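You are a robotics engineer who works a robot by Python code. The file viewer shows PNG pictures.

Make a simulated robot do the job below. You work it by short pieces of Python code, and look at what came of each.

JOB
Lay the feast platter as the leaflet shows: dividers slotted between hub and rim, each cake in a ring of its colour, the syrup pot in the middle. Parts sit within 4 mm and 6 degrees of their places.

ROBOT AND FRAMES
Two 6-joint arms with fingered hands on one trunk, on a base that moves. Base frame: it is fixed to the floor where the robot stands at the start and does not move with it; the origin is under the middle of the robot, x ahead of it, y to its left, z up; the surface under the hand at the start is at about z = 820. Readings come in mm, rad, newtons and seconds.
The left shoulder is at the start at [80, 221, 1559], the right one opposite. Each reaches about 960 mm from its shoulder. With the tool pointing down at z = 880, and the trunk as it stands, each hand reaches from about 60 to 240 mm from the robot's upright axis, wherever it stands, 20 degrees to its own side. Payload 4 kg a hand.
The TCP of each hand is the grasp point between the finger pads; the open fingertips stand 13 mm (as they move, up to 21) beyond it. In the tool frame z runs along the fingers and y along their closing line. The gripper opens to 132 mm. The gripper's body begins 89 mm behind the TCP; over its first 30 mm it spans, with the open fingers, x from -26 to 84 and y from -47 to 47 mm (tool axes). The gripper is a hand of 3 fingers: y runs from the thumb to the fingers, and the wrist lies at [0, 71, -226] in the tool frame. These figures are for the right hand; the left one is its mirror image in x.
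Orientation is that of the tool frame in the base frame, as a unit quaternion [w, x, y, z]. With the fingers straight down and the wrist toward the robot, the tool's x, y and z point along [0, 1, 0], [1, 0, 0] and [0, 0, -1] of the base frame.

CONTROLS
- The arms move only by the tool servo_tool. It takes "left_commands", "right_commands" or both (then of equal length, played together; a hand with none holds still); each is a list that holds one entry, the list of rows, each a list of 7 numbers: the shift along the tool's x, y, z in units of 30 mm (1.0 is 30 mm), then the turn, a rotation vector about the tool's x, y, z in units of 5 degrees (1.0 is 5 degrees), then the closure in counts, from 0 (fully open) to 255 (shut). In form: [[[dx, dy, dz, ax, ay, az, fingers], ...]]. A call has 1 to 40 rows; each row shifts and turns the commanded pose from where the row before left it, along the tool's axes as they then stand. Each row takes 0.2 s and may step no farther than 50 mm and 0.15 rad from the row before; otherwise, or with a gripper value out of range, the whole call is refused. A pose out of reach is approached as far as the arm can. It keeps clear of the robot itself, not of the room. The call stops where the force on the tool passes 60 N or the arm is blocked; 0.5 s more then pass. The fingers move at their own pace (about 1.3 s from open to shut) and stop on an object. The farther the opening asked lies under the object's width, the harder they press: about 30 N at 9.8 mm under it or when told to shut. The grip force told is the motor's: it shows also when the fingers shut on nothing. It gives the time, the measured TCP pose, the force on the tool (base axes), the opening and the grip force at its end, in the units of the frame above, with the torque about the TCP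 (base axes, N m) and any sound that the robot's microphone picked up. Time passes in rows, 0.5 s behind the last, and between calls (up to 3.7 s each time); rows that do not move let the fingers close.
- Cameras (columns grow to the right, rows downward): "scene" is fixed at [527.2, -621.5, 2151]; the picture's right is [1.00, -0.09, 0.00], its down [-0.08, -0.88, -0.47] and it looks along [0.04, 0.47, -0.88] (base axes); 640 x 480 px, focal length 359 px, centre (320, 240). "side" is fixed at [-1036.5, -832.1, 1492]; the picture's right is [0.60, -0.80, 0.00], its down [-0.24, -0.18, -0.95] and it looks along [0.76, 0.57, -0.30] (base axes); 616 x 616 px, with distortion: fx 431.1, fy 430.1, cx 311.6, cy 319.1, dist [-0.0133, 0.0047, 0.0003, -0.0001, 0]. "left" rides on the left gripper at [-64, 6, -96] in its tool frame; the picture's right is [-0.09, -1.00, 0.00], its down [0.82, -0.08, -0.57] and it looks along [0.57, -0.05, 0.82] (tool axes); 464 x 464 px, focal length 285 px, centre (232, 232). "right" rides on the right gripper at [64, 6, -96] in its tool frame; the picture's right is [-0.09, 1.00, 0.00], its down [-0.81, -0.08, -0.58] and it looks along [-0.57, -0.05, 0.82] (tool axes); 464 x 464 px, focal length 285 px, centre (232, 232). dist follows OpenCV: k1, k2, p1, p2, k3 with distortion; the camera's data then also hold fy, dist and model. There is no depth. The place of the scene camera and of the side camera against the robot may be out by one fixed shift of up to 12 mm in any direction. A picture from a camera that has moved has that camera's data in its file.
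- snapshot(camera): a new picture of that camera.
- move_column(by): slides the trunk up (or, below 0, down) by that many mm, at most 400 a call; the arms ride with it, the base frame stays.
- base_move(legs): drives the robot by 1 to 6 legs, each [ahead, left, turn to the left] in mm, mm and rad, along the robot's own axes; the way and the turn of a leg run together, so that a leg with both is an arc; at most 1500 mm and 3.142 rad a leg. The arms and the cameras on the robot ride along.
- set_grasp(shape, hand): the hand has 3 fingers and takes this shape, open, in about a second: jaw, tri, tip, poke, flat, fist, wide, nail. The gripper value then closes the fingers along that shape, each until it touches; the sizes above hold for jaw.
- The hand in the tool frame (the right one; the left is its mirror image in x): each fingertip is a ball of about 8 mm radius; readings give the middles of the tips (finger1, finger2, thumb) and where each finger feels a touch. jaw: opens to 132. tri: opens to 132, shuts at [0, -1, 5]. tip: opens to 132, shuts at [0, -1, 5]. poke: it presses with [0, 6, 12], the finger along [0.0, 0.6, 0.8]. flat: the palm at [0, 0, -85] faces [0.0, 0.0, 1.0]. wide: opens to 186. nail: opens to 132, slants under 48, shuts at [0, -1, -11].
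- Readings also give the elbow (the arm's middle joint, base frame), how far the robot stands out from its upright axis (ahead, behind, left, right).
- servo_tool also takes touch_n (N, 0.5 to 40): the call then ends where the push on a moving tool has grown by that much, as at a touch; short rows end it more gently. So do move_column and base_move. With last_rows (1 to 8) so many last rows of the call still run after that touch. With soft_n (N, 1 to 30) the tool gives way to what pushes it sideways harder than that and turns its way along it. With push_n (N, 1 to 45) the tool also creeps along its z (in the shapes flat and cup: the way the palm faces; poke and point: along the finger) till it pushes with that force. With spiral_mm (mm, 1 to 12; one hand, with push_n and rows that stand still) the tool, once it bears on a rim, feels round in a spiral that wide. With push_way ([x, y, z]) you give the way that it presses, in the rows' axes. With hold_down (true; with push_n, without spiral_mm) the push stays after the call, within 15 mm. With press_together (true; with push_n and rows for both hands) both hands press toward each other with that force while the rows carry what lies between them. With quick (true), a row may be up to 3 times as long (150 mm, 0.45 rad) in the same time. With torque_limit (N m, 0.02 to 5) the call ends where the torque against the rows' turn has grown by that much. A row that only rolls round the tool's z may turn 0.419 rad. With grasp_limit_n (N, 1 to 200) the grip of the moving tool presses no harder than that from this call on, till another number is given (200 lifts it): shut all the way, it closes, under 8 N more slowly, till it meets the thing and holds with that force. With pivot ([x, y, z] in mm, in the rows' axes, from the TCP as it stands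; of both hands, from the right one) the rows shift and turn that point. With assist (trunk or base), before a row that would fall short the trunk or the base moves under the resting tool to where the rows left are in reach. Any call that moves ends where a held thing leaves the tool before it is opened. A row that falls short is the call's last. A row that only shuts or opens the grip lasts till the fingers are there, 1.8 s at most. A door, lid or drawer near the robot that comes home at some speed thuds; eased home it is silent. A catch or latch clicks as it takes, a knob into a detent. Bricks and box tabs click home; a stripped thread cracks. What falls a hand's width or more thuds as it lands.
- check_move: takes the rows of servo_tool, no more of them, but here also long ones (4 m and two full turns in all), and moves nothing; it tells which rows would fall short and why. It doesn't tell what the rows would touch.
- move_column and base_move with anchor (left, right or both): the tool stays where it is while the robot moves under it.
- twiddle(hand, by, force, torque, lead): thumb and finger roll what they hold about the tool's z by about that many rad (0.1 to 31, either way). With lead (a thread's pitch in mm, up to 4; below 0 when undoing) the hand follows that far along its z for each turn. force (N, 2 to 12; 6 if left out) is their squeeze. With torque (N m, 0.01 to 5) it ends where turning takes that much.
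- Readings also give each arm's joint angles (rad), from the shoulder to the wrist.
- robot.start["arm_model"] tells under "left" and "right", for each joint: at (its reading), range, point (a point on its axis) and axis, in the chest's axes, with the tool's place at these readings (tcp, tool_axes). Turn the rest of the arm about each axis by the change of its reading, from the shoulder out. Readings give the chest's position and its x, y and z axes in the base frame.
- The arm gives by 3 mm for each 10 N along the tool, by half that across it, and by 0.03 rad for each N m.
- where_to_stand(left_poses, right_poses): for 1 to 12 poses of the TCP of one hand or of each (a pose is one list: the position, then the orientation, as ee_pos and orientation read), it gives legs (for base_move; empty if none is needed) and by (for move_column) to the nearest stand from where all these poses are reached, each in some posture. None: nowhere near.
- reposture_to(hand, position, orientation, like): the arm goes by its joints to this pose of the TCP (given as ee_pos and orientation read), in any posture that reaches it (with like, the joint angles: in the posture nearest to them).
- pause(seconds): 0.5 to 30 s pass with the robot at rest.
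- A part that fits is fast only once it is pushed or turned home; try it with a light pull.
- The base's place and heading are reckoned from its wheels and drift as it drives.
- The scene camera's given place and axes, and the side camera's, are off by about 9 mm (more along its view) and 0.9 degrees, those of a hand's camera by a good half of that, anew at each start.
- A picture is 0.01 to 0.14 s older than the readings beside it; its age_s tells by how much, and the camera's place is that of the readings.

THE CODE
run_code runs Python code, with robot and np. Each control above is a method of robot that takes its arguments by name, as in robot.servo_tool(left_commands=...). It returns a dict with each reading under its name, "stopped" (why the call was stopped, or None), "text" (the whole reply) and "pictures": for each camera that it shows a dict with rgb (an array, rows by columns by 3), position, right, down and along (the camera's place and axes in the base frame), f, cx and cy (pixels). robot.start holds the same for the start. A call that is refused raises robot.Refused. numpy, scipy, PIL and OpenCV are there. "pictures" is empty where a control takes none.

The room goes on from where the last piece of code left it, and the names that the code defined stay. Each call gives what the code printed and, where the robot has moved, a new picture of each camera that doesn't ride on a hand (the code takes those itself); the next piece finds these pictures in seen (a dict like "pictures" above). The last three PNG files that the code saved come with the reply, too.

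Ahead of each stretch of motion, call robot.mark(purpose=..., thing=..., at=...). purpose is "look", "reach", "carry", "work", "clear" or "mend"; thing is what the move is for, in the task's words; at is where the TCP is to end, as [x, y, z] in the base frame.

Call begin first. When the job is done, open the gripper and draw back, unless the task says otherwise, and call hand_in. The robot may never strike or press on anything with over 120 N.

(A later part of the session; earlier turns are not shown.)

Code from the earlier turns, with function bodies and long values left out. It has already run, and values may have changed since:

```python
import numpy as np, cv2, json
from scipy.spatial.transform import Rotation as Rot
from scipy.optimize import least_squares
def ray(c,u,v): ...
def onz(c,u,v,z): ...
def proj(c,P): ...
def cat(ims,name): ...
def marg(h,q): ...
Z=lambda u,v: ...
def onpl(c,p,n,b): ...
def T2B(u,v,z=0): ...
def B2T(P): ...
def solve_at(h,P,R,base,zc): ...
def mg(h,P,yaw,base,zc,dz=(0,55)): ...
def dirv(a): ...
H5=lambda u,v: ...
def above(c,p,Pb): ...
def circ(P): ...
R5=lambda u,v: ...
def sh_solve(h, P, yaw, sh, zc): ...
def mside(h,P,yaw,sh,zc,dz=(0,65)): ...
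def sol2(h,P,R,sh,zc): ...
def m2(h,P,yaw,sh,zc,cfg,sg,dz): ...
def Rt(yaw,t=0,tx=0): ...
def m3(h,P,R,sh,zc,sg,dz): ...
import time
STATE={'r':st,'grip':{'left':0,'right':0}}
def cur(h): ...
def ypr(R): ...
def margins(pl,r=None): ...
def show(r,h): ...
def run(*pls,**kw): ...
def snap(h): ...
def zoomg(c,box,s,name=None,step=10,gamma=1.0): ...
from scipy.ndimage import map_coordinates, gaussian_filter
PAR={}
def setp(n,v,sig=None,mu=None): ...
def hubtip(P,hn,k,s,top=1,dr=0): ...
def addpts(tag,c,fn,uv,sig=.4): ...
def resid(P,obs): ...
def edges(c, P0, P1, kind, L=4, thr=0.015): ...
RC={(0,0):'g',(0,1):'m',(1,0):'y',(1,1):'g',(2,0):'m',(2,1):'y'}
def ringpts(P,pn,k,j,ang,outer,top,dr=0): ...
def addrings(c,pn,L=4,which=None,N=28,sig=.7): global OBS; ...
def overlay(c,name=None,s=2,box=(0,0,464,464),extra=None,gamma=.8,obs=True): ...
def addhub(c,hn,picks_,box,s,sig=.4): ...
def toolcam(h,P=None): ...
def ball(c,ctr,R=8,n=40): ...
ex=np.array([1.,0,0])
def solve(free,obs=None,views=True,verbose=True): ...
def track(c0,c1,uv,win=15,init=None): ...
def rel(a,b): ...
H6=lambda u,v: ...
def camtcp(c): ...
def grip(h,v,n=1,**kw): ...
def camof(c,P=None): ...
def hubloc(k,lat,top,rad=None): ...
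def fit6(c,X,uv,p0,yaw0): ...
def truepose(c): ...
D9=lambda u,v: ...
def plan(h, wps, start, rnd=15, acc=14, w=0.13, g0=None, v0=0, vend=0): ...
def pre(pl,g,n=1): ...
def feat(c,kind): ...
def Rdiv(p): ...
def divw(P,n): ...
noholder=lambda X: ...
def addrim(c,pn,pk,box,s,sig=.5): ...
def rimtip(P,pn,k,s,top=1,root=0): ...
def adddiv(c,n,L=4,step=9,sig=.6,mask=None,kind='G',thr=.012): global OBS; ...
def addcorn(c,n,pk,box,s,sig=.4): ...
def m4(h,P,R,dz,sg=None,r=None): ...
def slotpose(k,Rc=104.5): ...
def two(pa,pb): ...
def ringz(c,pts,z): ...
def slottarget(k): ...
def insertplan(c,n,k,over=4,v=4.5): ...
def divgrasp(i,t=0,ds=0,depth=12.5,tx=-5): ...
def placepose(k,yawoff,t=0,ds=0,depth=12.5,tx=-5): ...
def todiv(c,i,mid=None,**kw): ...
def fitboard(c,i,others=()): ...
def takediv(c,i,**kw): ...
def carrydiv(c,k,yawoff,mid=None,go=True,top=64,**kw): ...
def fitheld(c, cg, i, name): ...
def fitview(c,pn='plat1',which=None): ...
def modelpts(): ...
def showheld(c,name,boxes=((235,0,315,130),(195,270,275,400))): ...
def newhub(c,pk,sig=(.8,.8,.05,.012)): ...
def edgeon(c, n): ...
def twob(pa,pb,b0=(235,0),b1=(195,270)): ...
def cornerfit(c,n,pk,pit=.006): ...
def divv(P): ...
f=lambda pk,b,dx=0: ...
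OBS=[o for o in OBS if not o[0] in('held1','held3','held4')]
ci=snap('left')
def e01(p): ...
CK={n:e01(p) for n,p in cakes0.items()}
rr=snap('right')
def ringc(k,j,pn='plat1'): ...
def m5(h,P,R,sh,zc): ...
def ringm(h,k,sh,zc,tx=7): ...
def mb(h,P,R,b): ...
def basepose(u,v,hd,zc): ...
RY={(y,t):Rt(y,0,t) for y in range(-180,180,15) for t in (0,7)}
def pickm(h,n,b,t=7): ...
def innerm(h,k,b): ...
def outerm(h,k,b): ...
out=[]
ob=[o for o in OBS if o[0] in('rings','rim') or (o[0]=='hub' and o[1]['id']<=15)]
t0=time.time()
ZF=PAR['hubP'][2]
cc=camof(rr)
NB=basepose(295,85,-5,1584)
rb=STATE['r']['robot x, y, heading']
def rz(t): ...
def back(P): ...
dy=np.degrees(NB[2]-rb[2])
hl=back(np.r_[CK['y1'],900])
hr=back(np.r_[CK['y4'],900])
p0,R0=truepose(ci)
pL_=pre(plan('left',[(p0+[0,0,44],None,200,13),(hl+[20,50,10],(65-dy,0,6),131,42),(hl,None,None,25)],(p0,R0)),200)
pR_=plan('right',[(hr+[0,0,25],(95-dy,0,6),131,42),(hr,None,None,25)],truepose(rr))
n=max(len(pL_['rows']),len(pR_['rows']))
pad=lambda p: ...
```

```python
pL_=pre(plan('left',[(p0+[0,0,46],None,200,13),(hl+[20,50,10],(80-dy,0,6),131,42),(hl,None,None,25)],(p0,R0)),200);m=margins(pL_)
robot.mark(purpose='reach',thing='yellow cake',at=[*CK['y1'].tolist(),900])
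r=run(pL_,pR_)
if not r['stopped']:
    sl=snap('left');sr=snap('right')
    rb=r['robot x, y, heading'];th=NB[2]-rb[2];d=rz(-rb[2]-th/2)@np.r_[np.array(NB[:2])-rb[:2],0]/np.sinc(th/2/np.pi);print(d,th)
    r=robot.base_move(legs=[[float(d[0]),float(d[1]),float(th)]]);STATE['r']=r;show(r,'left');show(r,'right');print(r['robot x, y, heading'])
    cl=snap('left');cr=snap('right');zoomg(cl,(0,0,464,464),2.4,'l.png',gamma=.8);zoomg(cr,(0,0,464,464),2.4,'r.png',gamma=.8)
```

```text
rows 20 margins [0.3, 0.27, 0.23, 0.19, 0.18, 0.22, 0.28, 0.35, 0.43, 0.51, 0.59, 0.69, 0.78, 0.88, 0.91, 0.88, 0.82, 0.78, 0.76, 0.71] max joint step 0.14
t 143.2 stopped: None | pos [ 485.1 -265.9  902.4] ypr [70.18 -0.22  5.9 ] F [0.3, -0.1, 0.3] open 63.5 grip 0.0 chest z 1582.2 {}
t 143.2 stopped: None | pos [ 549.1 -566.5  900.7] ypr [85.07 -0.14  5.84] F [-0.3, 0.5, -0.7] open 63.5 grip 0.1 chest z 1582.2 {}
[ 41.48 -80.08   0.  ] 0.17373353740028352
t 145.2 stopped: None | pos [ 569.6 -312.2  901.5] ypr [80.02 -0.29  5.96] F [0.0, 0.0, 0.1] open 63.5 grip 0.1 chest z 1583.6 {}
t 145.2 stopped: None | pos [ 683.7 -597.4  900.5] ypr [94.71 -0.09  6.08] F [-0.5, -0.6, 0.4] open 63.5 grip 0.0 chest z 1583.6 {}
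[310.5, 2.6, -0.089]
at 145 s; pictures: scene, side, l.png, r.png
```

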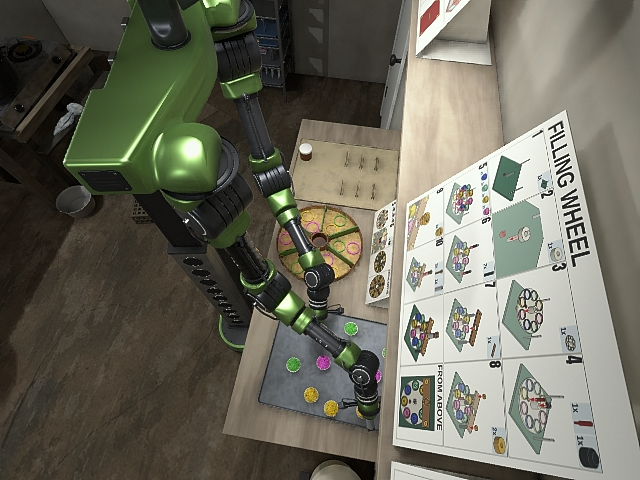

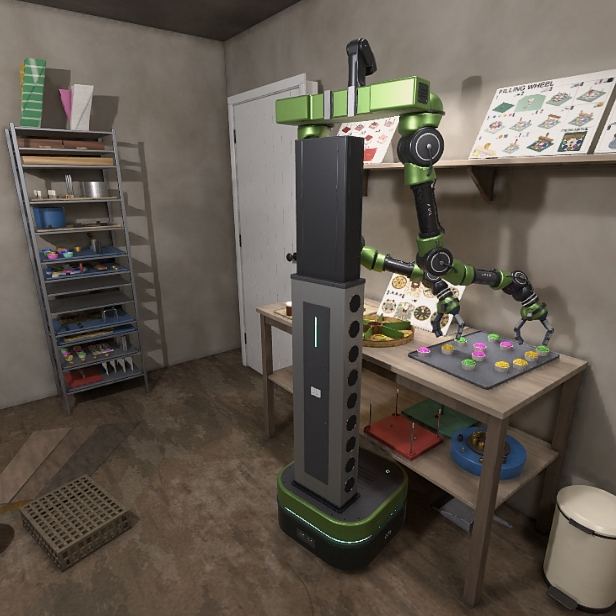

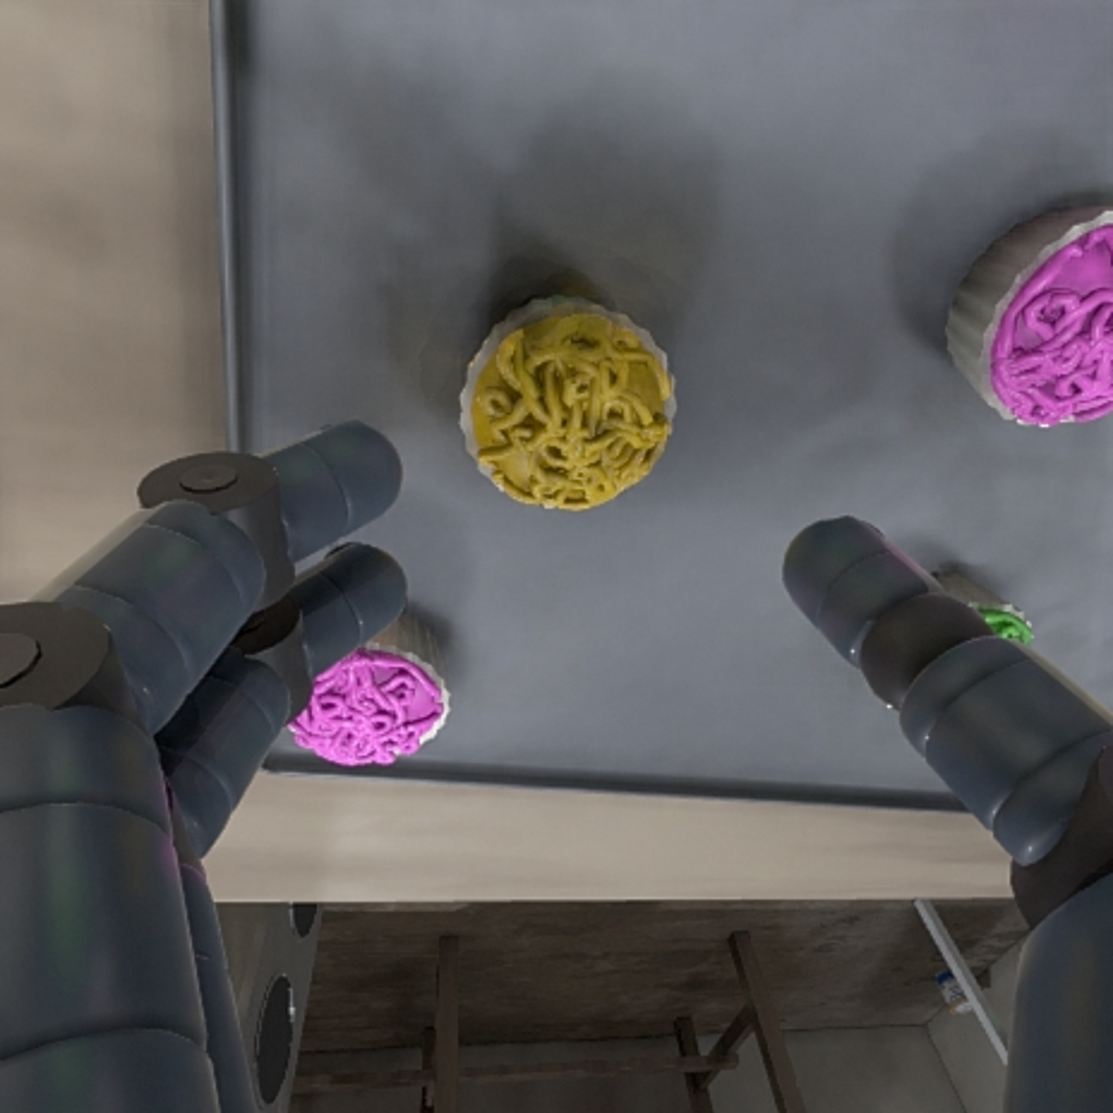

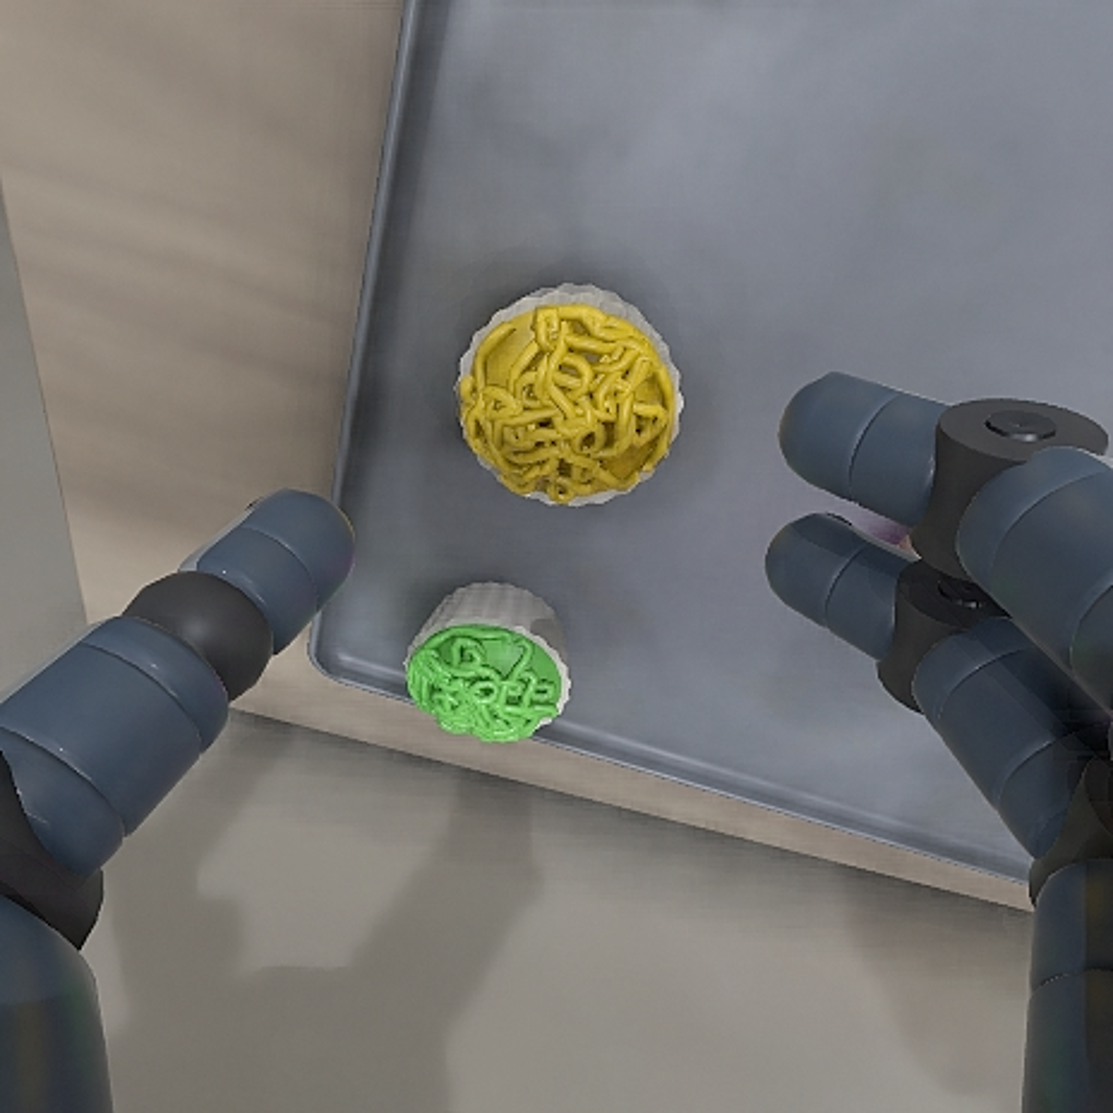

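```python
ZT=828.8
setp('cakedim',[21,24.8,19.7],[.5,.5,.7])
def feat(c,kind):
    k='F_'+kind
    if k not in c:
        a=gaussian_filter(c['rgb'].astype(float),(.5,.5,0));S=a.sum(2)+40;R_,G_,B_=a[...,0],a[...,1],a[...,2]
        sat=(a.max(2)-a.min(2))/(a.max(2)+15)
        c[k]={'g':lambda:(G_-R_)/S,'m':lambda:(B_-G_)/S,'y':lambda:(R_+G_-2*B_)/S/2,'G':lambda:(G_-R_)/300,
              'cup':lambda:np.minimum(np.maximum((R_-B_)/S,(np.maximum(np.abs(R_-G_),np.abs(G_-B_))/S-.12)),.025)*4,'sat':lambda:sat,'white':lambda:-np.clip((R_-B_)/S,.03,.2)}[kind]()
    return c[k]
def cakepts(P,n,ang,top,dr=0):
    p=P[n];d=P['cakedim'];r=np.where(top,d[1],d[0])+dr;X=np.c_[r*np.cos(ang),r*np.sin(ang),top*d[2]]
    return X@Rot.from_rotvec([p[3],p[4],0]).as_matrix().T+p[:3]
def addcake(c,n,L=4,kind='cup',thr=.02,N=48,sig=.8):
    global OBS
    OBS=[o for o in OBS if not(o[0]==n and o[1]['id']==c['id'])]
    cc=camof(c);ang=np.tile(np.arange(N)*2*np.pi/N,2);top=np.r_[np.zeros(N),np.ones(N)]
    uv=proj(cc,cakepts(PAR,n,ang,top));hull=cv2.convexHull(uv.astype(np.float32),returnPoints=False).ravel();ang,top=ang[hull],top[hull]
    m,nn,ok,li,lo=edges(c,(cakepts(PAR,n,ang,top),cakepts(PAR,n,ang+.01,top)),cakepts(PAR,n,ang,top,-1),kind,L,thr)
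    ang,top=ang[ok],top[ok];OBS.append((n,c,lambda P:cakepts(P,n,ang,top),m[ok],nn[ok],sig))
def blob(c,n,col,zc,near,rad=45):
    a=c['rgb'].astype(float);R_,G_,B_=a[...,0],a[...,1],a[...,2];S=a.sum(2)+30
    M={'y':((R_+G_)/2-B_)/S>.17,'g':(G_-np.maximum(R_,B_))/S>.08,'m':(np.minimum(R_,B_)-G_)/S>.08}[col]
    M=cv2.morphologyEx(M.astype(np.uint8),cv2.MORPH_CLOSE,np.ones((5,5),np.uint8));cs,_=cv2.findContours(M,cv2.RETR_EXTERNAL,cv2.CHAIN_APPROX_NONE);cc=camof(c);best=None
    for k in cs:
        if len(k)<80: continue
        k=k[::3,0]+.5;k=k[(k>2).all(1)&(k<462).all(1)]
        if len(k)<20: continue
        X=np.array([onz(cc,u,v,zc)[:2] for u,v in k]);s=least_squares(lambda x:np.linalg.norm(X-x,axis=1)-23,X.mean(0),loss='cauchy',f_scale=.7);d=np.linalg.norm(s.x-near)
        if d<rad and (best is None or d<best[0]): best=(d,s.x)
    return None if best is None else best[1]
def fitcake(c,name,verbose=True):
    n='ck_'+name;b=blob(c,n,name[0],ZT+21,CK[name],25)
    setp(n,[*b,ZT,0,0],[3,3,.1,1e-4,1e-4])
    for L in (5,3): addcake(c,n,L);solve([n],OBS[-1:],views=False,verbose=verbose and L==3)
    print(name,'blob',b,'fit',PAR[n][:2],'was',CK[name]);CK[name]=PAR[n][:2].copy()
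# right camera from the mirrored left hand
TCl=toolcam('left');ft=[((208,479),(1022,427),-23),((836,568),(300,545),0),((350,473),(838,432),-12),((358,592),(820,565),12)]
def toolcam2(c):
    cc=camof(c);p,R=truepose(c);d=dict(cc);d['position']=R.T@(cc['position']-p)
    for k in ('right','down','along'): d[k]=R.T@cc[k]
    return d
TCl=toolcam2(cl);Xt=np.array([onpl(TCl,np.array(a)/2.4,ex,x0) for a,b,x0 in ft])*[-1,1,1];print(Xt)
pr_,Rr_=truepose(cr);addpts('fing',cr,lambda P,X=pr_+Xt@Rr_.T:X,[np.array(b)/2.4 for a,b,x0 in ft],1.5)
solve(['right'],OBS[-1:],views=False);print(toolcam2(cr)['position'],TCl['position'])
fitcake(cl,'y1');fitcake(cr,'y4');fitcake(cr,'g4')
cat([overlay(cl,None,5,(180,110,300,230)),overlay(cr,None,3,(160,110,300,320))],'a.png')
```

```text
[[ 23.    49.33 -20.42]
 [ -0.   -40.5    3.29]
 [ 12.    39.76   2.68]
 [-12.    40.81   3.4 ]]
right [-0.0035, 0.0006, -0.001, -1.1365, -0.2586, 13.0578] +- [0.0071, 0.0075, 0.0055, 0.9644, 0.7443, 0.6778]
[('fing', 41, 8, 0.73)]
[ 56.8    4.24 -85.18] [-64.74  11.97 -90.04]
ck_y1 [567.0886, -315.3369, 828.7987, -0.0, 0.0] +- [0.1725, 0.1203, 0.099, 0.0001, 0.0001]
[('ck_y1', 40, 31, 0.47)]
y1 blob [ 567.78 -315.41] fit [ 567.09 -315.34] was [ 570.52 -311.86]
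ck_y4 [688.1789, -602.476, 828.7862, 0.0, -0.0] +- [0.0992, 0.0901, 0.0965, 0.0001, 0.0001]
[('ck_y4', 41, 50, 0.3)]
y4 blob [ 688.58 -602.43] fit [ 688.18 -602.48] was [ 689.41 -597.6 ]
ck_g4 [773.8285, -625.8962, 828.7979, -0.0, -0.0] +- [0.2027, 0.1417, 0.099, 0.0001, 0.0001]
[('ck_g4', 41, 38, 0.2)]
g4 blob [ 774.49 -626.44] fit [ 773.83 -625.9 ] was [ 776.81 -624.06]
at 145 s; pictures: a.png
```

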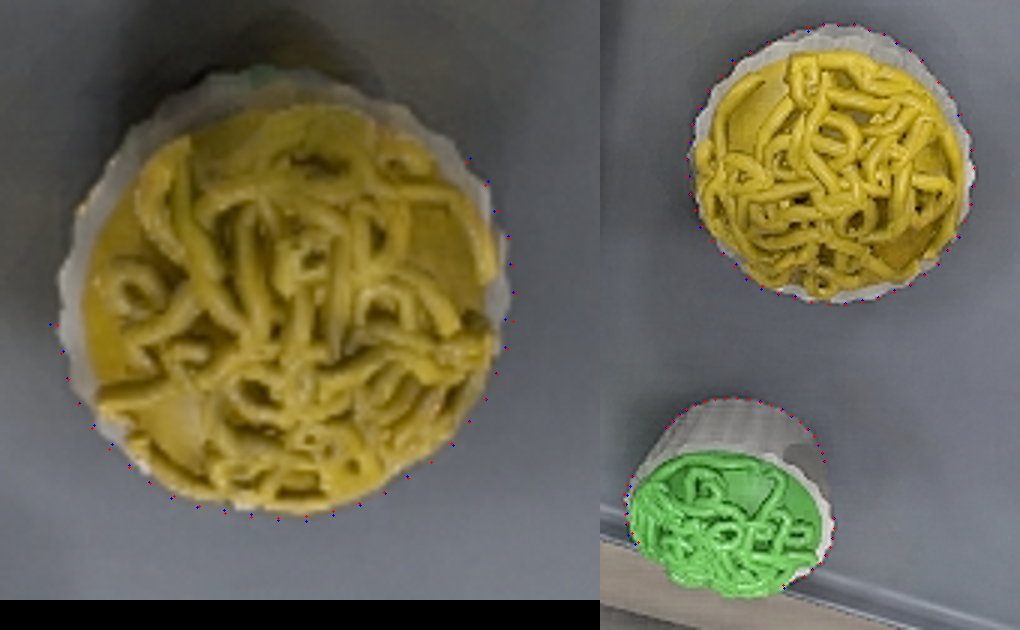

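```python
CK['y1']=np.array([567.6,-315.4])
GP=np.array([0,1.1,4.5])
def cakegrasp(xy,yaw,tx,z0=None,hg=None):
    R=Rt(yaw,0,tx);hg=(17 if tx>3 else 15) if hg is None else hg
    return np.r_[xy,(ZT if z0 is None else z0)+hg]-R@GP,(yaw,0,tx)
def takecake(c,name,yaw,tx,lim=6,**kw):
    h=c['cam'];g,e=cakegrasp(CK[name],yaw,tx,**kw)
    pl=plan(h,[(g+[0,0,22],e,None,5),(g,None,None,5)],truepose(c),v0=5,vend=5);margins(pl)
    robot.mark(purpose='reach',thing={'y':'yellow','g':'green','m':'pink'}[name[0]]+' cake',at=g.tolist())
    r=run(pl,touch_n=3)
    if r['stopped']: return None
    r=grip(h,255,1,grasp_limit_n=lim);c=snap(h);print('tcp',truepose(c)[0],'aim',g)
    p,R=truepose(c)
    for t in r.get(h+'_touch',[]):
        if t is not None: w=p+R@np.array(t);print('touch r,h',np.linalg.norm(w[:2]-CK[name]).round(1),(w[2]-ZT).round(1))
    return c
cg=takecake(cl,'y1',80,6)
zoomg(cg if cg is not None else snap('left'),(0,0,464,464),2.4,'l.png',gamma=.7)
```

```text
rows 11 margins [0.69, 0.67, 0.64, 0.61, 0.58, 0.55, 0.52, 0.48, 0.45, 0.41, 0.37] max joint step 0.04
t 148.6 stopped: None | pos [ 570.5 -315.2  848.5] ypr [79.91 -0.28  5.73] F [0.0, -0.3, -0.4] open 63.5 grip 0.0 chest z 1584.3 {}
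t 150.0 stopped: None | pos [ 570.5 -315.   848.4] ypr [79.91 -0.28  5.73] F [-0.6, -0.7, 0.9] open 41.7 grip 5.9 chest z 1584.3 {'left_touch': [[-9.2, 23.1, 5.2], [10.4, 22.8, 4.6], [0.1, -22.5, 5.2]]}
[[-11.9, 28.1, 4.6], [11.5, 29.3, 3.8], [0.5, -28.9, 4.3]]
tcp [ 570.12 -315.28  850.07] aim [ 567.49 -316.01  850.39]
touch r,h 25.8 13.8
touch r,h 24.1 14.4
touch r,h 22.5 18.3
at 150 s; pictures: scene, side, l.png
```

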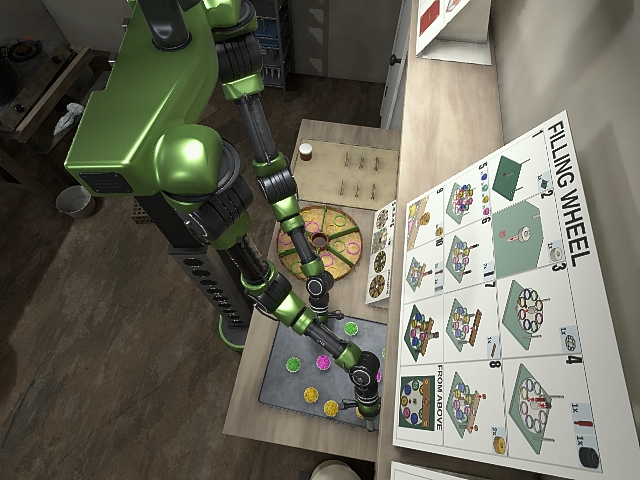

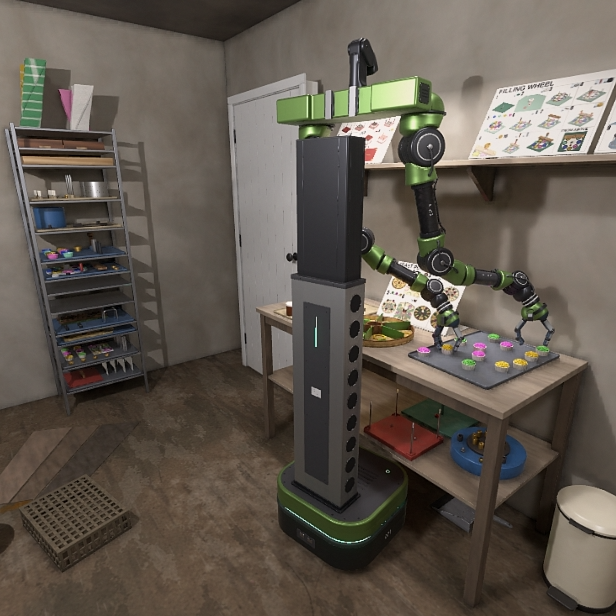

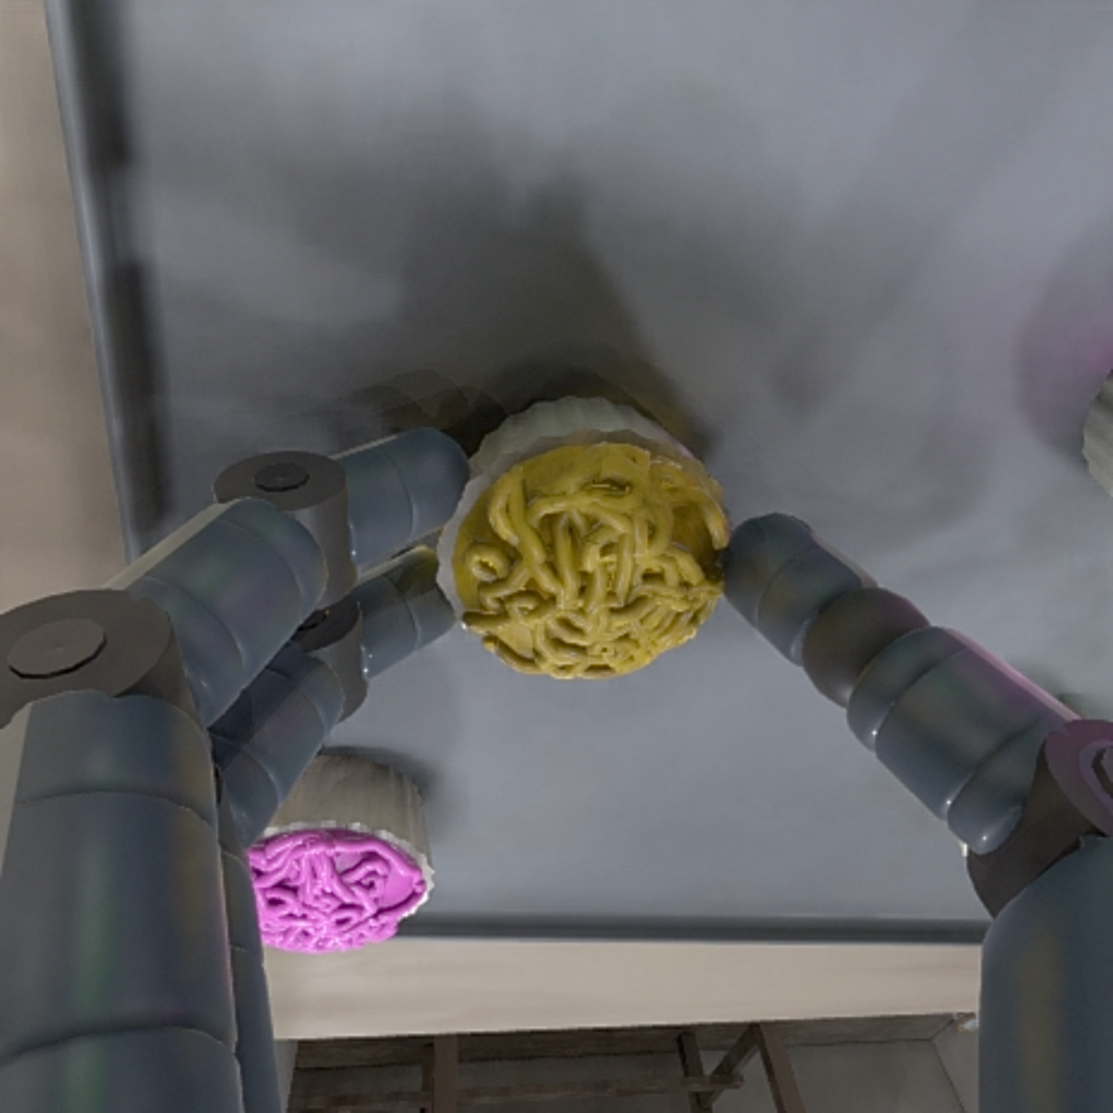

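```python
setp('plat2',PAR['plat1'],[5,5,.3,.02])
def ringc(k,j,pn='plat2'):
    p=PAR[pn];a=np.degrees(p[3])+60*k;return np.r_[p[:2],ZF]+PAR['ringdim'][j]*dirv(a),a
def carrycake(c,name,k,j,yaw,tx,mid=None,top=60,hov=32,go=True,topx=None,**kw):
    h=c['cam'];rc,a=ringc(k,j);pp,e=cakegrasp(rc[:2],yaw,tx,z0=ZF,**kw);p0,R0=truepose(c);d=(pp-p0)*[1,1,0];d/=np.linalg.norm(d)
    e2=e if topx is None else (yaw,0,topx)
    pl=plan(h,[(p0+[0,0,14],None,None,10),(p0+15*d+[0,0,top-8],None,None,30)]+(mid or [])+[(pp+[0,0,top-2],e2,None,42),(pp+[0,0,hov],e,None,14)],(p0,R0),rnd=[7,18]+[20]*len(mid or [])+[14,0,0])
    m=margins(pl)
    if not go or m<0.03: return pl
    robot.mark(purpose='carry',thing={'y':'yellow','g':'green','m':'pink'}[name[0]]+' cake',at=pp.tolist())
    run(pl);return snap(h)
ch=carrycake(cg,'y1',1,0,50,6)
addrings(ch,'plat2',8);solve(['plat2'],OBS[-1:],views=False,verbose=False);addrings(ch,'plat2',3);solve(['plat2'],OBS[-1:])
print(STATE['r']['left_fingertips']);overlay(ch,'l.png',2.4);zoomg(ch,(165,150,325,300),7,'a.png',gamma=.8)
```

```text
rows 16 margins [0.45, 0.54, 0.7, 0.83, 0.9, 0.98, 0.91, 0.8, 0.68, 0.56, 0.43, 0.3, 0.2, 0.16, 0.18, 0.2] max joint step 0.16
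t 153.7 stopped: None | pos [674.3 100.7 883.6] ypr [50.06  0.41  6.25] F [0.3, -0.2, -0.6] open 41.7 grip 6.0 chest z 1584.0 {'left_touch': [[-8.3, 22.7, 4.1], [9.5, 23.2, 5.2], [-0.1, -22.9, 5.5]]}
plat2 [616.0678, 41.0201, 832.44, -0.2706] +- [0.8972, 0.9098, 0.2854, 0.0014]
[('rings', 43, 151, 0.39)]
[[-11.9, 28.1, 4.6], [11.5, 29.3, 3.8], [0.5, -28.9, 4.3]]
at 154 s; pictures: scene, side, l.png, a.png
```

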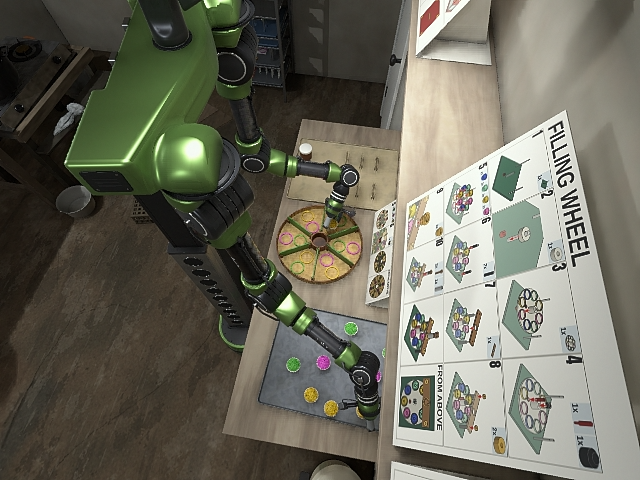

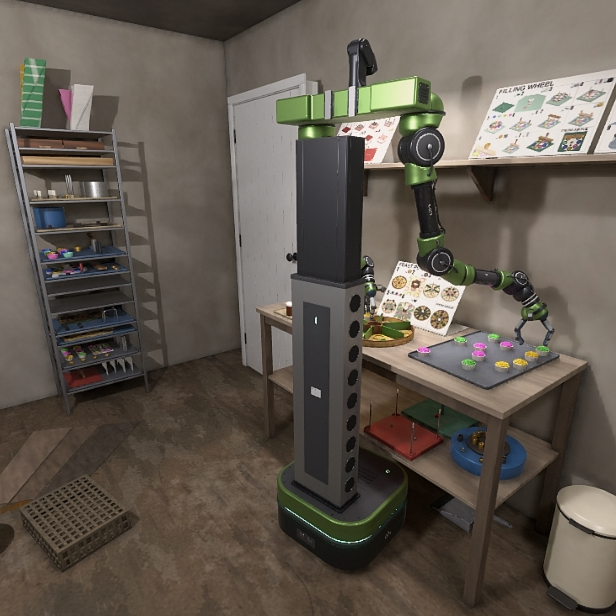

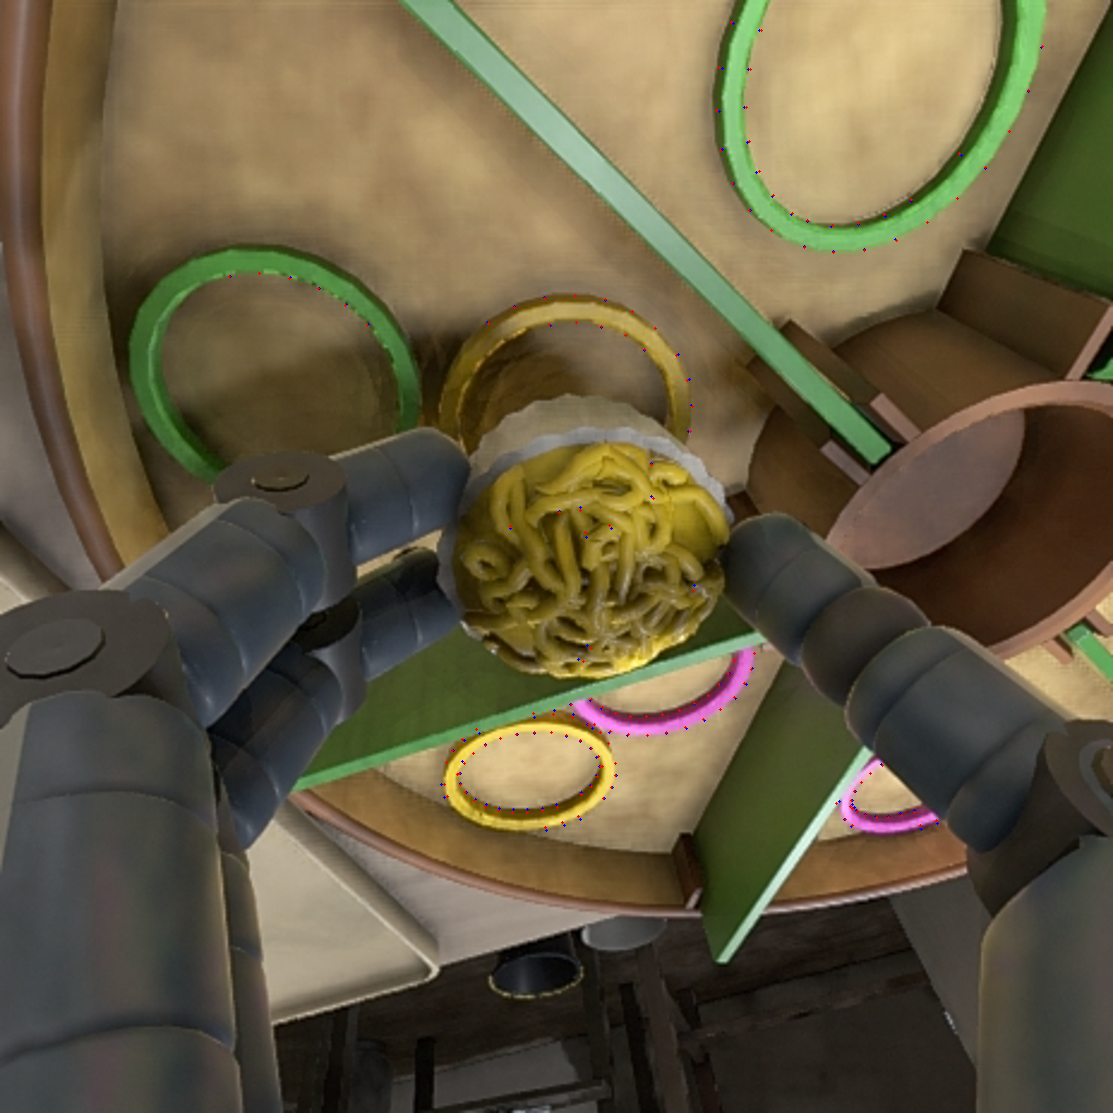

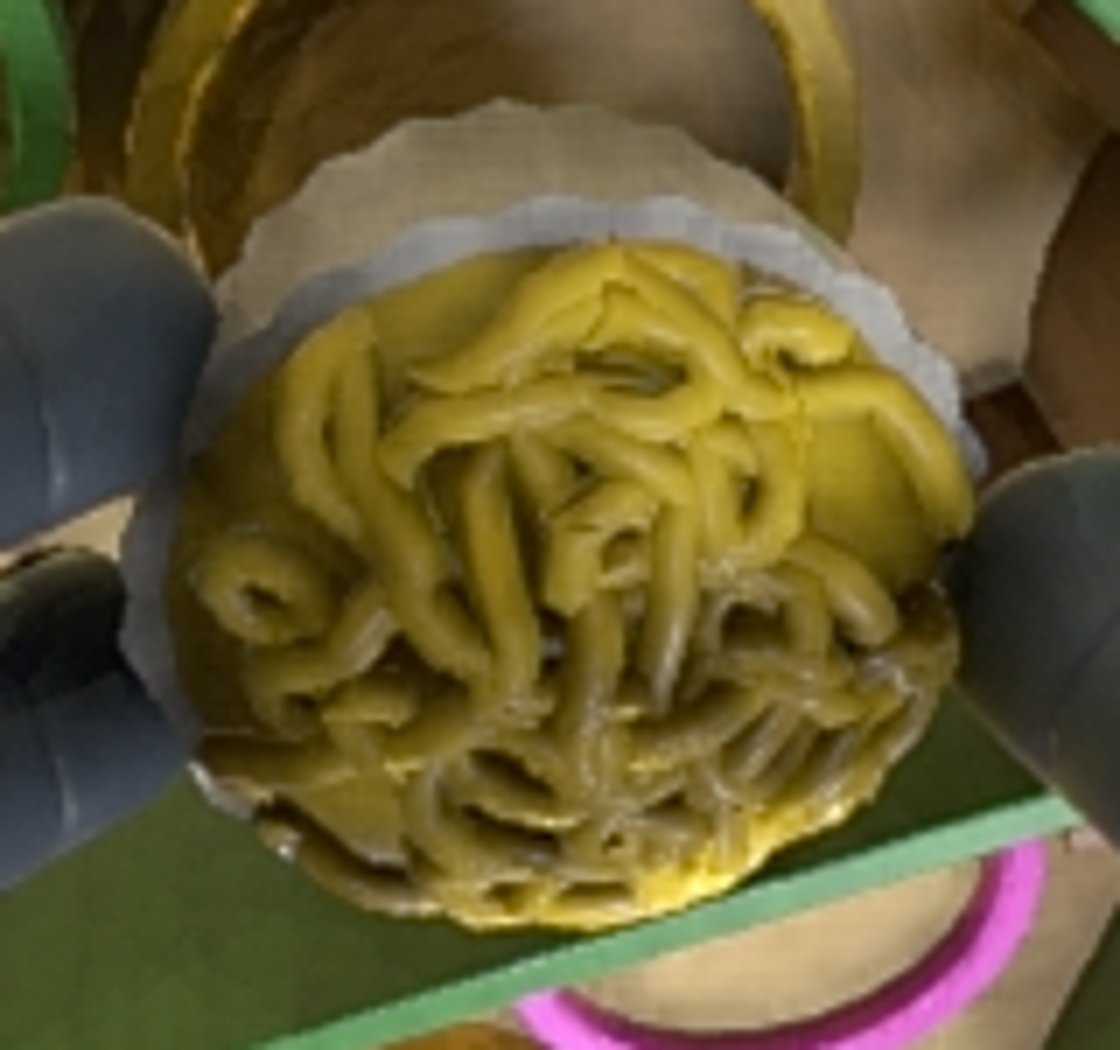

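```python
PLACED={}
def occl(cc,X,pn,held=None):
    p=PAR[pn];o=cc['position'];bad=np.zeros(len(X),bool)
    for t in np.linspace(.01,.55,110):
        Q=X+(o-X)*t;d=Q[:,:2]-p[:2];r=np.hypot(*d.T);hz=Q[:,2]-ZF;a=(np.arctan2(d[:,1],d[:,0])-p[3])%(np.pi/3)-np.pi/6;lat=np.abs(r*np.sin(a))
        bad|=(r<38)&(hz<42);bad|=(r<174)&(lat<4)&(hz<43);bad|=(r<50)&(lat<8)&(hz<42);bad|=(r>172)&(r<182)&(hz<27)
        for c_ in PLACED.values(): bad|=(np.linalg.norm(Q[:,:2]-c_[:2],axis=1)<22.5+np.clip(hz,0,20)*.2)&(hz<30)
        if held is not None: bad|=(np.linalg.norm(Q[:,:2]-held[:2],axis=1)<27)&(Q[:,2]>held[2]-1)&(Q[:,2]<held[2]+31)
    return bad
def addrings(c,pn,L=4,which=None,N=36,sig=.7,held=None):
    global OBS
    OBS=[o for o in OBS if not(o[0]=='rings' and o[1]['id']==c['id'])]
    cc=camof(c);K=[];M=[];Nn=[];ang=np.arange(N)*2*np.pi/N;img=gaussian_filter(c['rgb'].astype(float),(.7,.7,0))
    for (k,j),col in RC.items():
        if which is not None and (k,j) not in which: continue
        for outer in (0,1):
            if (k,j) in PLACED and not outer: continue
            Pm=ringpts(PAR,pn,k,j,ang,outer,1);face=((cc['position'][:2]-Pm[:,:2])*np.c_[np.cos(ang),np.sin(ang)]).sum(1)*(1 if outer else -1)
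            top=(face<0)*1.;X=ringpts(PAR,pn,k,j,ang,outer,top)
            m,n,ok,li,lo=edges(c,(X,ringpts(PAR,pn,k,j,ang+.01,outer,top)),ringpts(PAR,pn,k,j,ang,outer,top,-1 if outer else 1),col,L,.018 if col=='y' else .035)
            at=lambda d:np.array([map_coordinates(img[...,i],[m[:,1]+d*n[:,1]-.5,m[:,0]+d*n[:,0]-.5],order=1,mode='nearest') for i in range(3)])
            o_=at(-3);ok&=(o_[0]-o_[2]>14)&(o_[0]>o_[1])&(o_[1]>o_[2])&(lo>80)&(li>70)
            if ok.sum()<3: continue
            ok&=~occl(cc,X,pn,held)
            for i in np.where(ok)[0]: K.append((k,j,ang[i],outer,top[i]));M.append(m[i]);Nn.append(n[i])
    if not K: print('no rings');return
    K=np.array(K);kk,jj,aa,oo,tt=K.T;jj=jj.astype(int);oo=oo.astype(int)
    def fn(P):
        h=P[pn];d=P['ringdim'];a=h[3]+kk*np.pi/3;R=d[2+oo]
        return np.c_[h[0]+d[jj]*np.cos(a)+R*np.cos(aa),h[1]+d[jj]*np.sin(a)+R*np.sin(aa),h[2]+tt*d[4]]
    OBS.append(('rings',c,fn,np.array(M),np.array(Nn),sig))
def expected(c,cg):
    pa,Ra=truepose(cg);pb,Rb=truepose(c);g=pa+Ra@GP;g[2]=ZT;dR=Rb@Ra.T;up=dR[:,2]
    return np.r_[pb+dR@(g-pa),-up[1],up[0]]
def fitcircles(c,x0,rim,bot,sig=(3,3,.8,.03,.03)):
    cc=camof(c);d=PAR['cakedim'];rays=[(ray(cc,*p)[1],1) for p in rim]+[(ray(cc,*p)[1],0) for p in bot];D=np.array([r[0] for r in rays]);T=np.array([r[1] for r in rays])
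    def f(x):
        R=Rot.from_rotvec([x[3],x[4],0]).as_matrix();o=R.T@(cc['position']-x[:3]);dd=D@R;X=o+dd*((T*d[2]-o[2])/dd[:,2])[:,None]
        return np.r_[(np.hypot(X[:,0],X[:,1])-np.where(T,d[1],d[0]))/.35,(x-x0)/sig]
    s=least_squares(f,x0,loss='soft_l1',x_scale=sig);print('circle res mm',(s.fun[:len(T)]*.35).round(1));return s.x
x0=expected(ch,cg)
for L in (4,3): addrings(ch,'plat2',L,held=x0);solve(['plat2'],OBS[-1:],verbose=L==3)
f7=lambda L,b=(165,150),s=7:[(b[0]+u/s,b[1]+v/s) for u,v in L]
xh=fitcircles(ch,x0,f7([(125,560),(127,640),(160,720),(215,805),(195,400),(250,330),(330,280),(420,228),(545,200),(680,200),(790,235),(880,290),(945,370),(982,460)]),f7([(225,275),(290,190),(350,150),(430,122),(510,102),(600,108),(690,135),(770,195)]))
print('expected',x0[:3],'fit',xh[:3],np.degrees(xh[3:]),'ring',ringc(1,0)[0]);p,R=truepose(ch);print('cake axis point in tool',R.T@(xh[:3]+[0,0,17]-p))
PAR['hc']=xh;ang=np.linspace(0,2*np.pi,40)
overlay(ch,'l.png',2.4,extra=np.vstack([cakepts(PAR,'hc',ang,np.ones(40)),cakepts(PAR,'hc',ang,np.zeros(40)),modelpts()]))
```

```text
plat2 [616.2264, 41.028, 832.433, -0.27] +- [0.8952, 0.9079, 0.2849, 0.0013]
[('rings', 43, 202, 0.5)]
circle res mm [-0.1 -0.1 -0.3  0.4 -0.3  0.1 -0.3  0.2  0.1  0.2 -0.1 -0.2 -0.4 -0.2 -0.1  0.2  0.2 -0.2  0.1  0.   0.1  0.1]
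expected [674.14 100.39 862.03] fit [674.44 101.33 861.49] [ 0.01 -1.72] ring [674.72  98.56 830.74]
cake axis point in tool [0.57 1.89 4.71]
at 154 s; pictures: l.png
```

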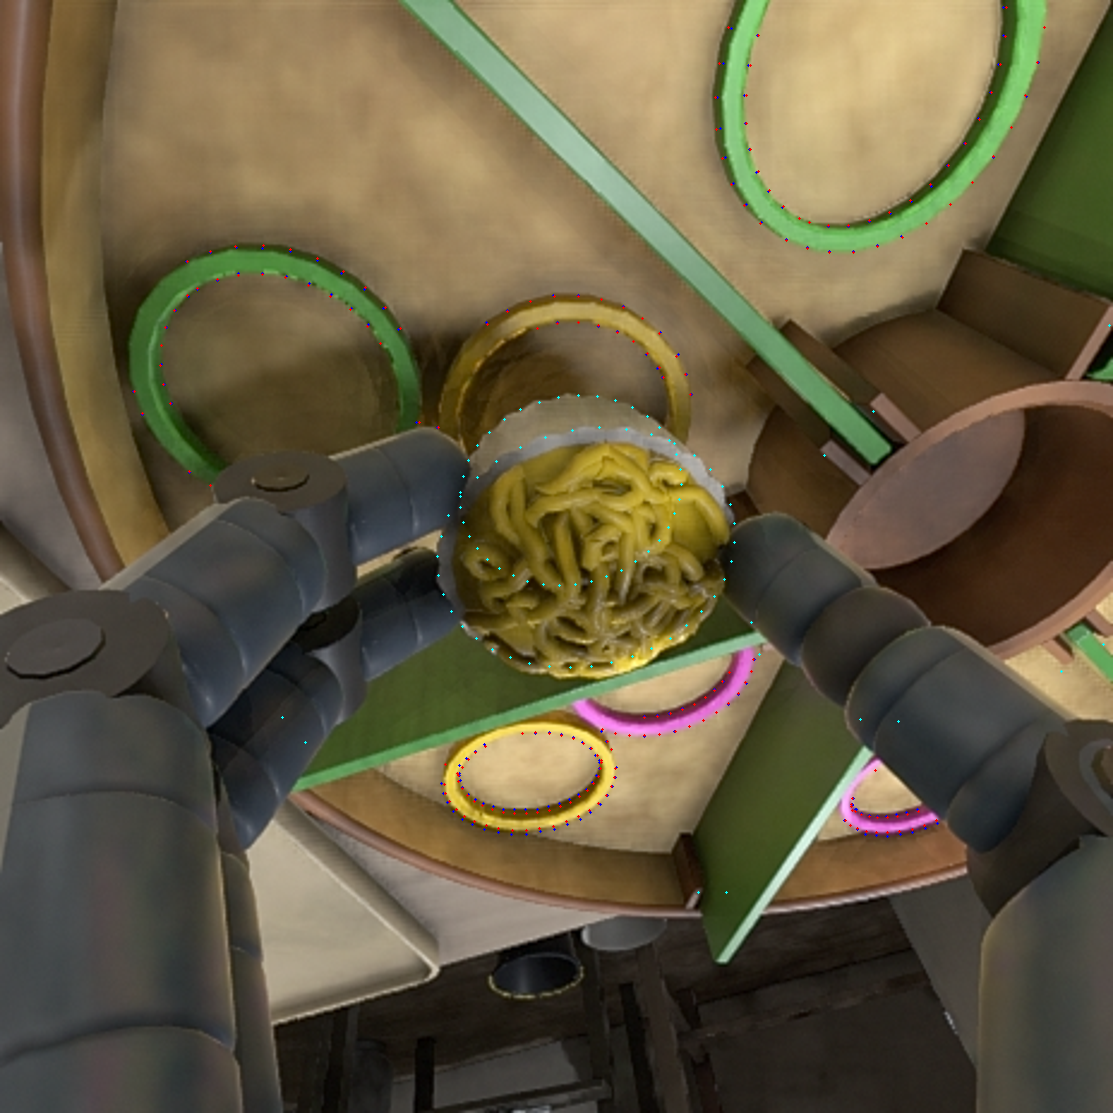

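```python
def lowercake(c,xh,k,j,out=0.,over=3,tn=2.5):
    h=c['cam'];rc,a=ringc(k,j);p0,R0=truepose(c);d=rc+out*dirv(a)-xh[:3];pn=p0+d;print('shift',d)
    pl=plan(h,[(pn+[0,0,min(22,-d[2]-4)],None,None,5),(pn+[0,0,8],None,None,4.5),(pn-[0,0,over],None,None,2.5)],(p0,R0),rnd=2,v0=4);margins(pl)
    r=run(pl,touch_n=tn);c2=snap(h);print('left to go',truepose(c2)[0]-pn,r[h+'_fingertips']);return c2
xh[:2]+=[-.2,0]
ci=lowercake(ch,xh,1,0,out=.4)
zoomg(ci,(0,0,464,464),2.4,'l.png',gamma=.7)
```

```text
shift [  0.77  -2.48 -30.75]
rows 10 margins [0.21, 0.22, 0.23, 0.24, 0.25, 0.26, 0.27, 0.27, 0.28, 0.29] max joint step 0.02
t 156.5 stopped: stopped in row 10 (left hand): the force on the tool changed by as much as was asked; the commanded pose now lies on the row's line, as far along as the tool got | pos [673.6  99.8 851. ] ypr [50.06  0.41  6.25] F [-0.8, 0.0, 0.4] open 41.7 grip 6.2 chest z 1583.9 {'left_touch': [[-9.4, 23.1, 4.0], [9.6, 23.4, 4.8], [-0.1, -22.5, 6.4]]}
left to go [-1.02  1.44 -0.84] [[-11.9, 28.1, 4.6], [11.5, 29.3, 3.8], [0.5, -28.9, 4.3]]
at 156 s; pictures: scene, side, l.png
```

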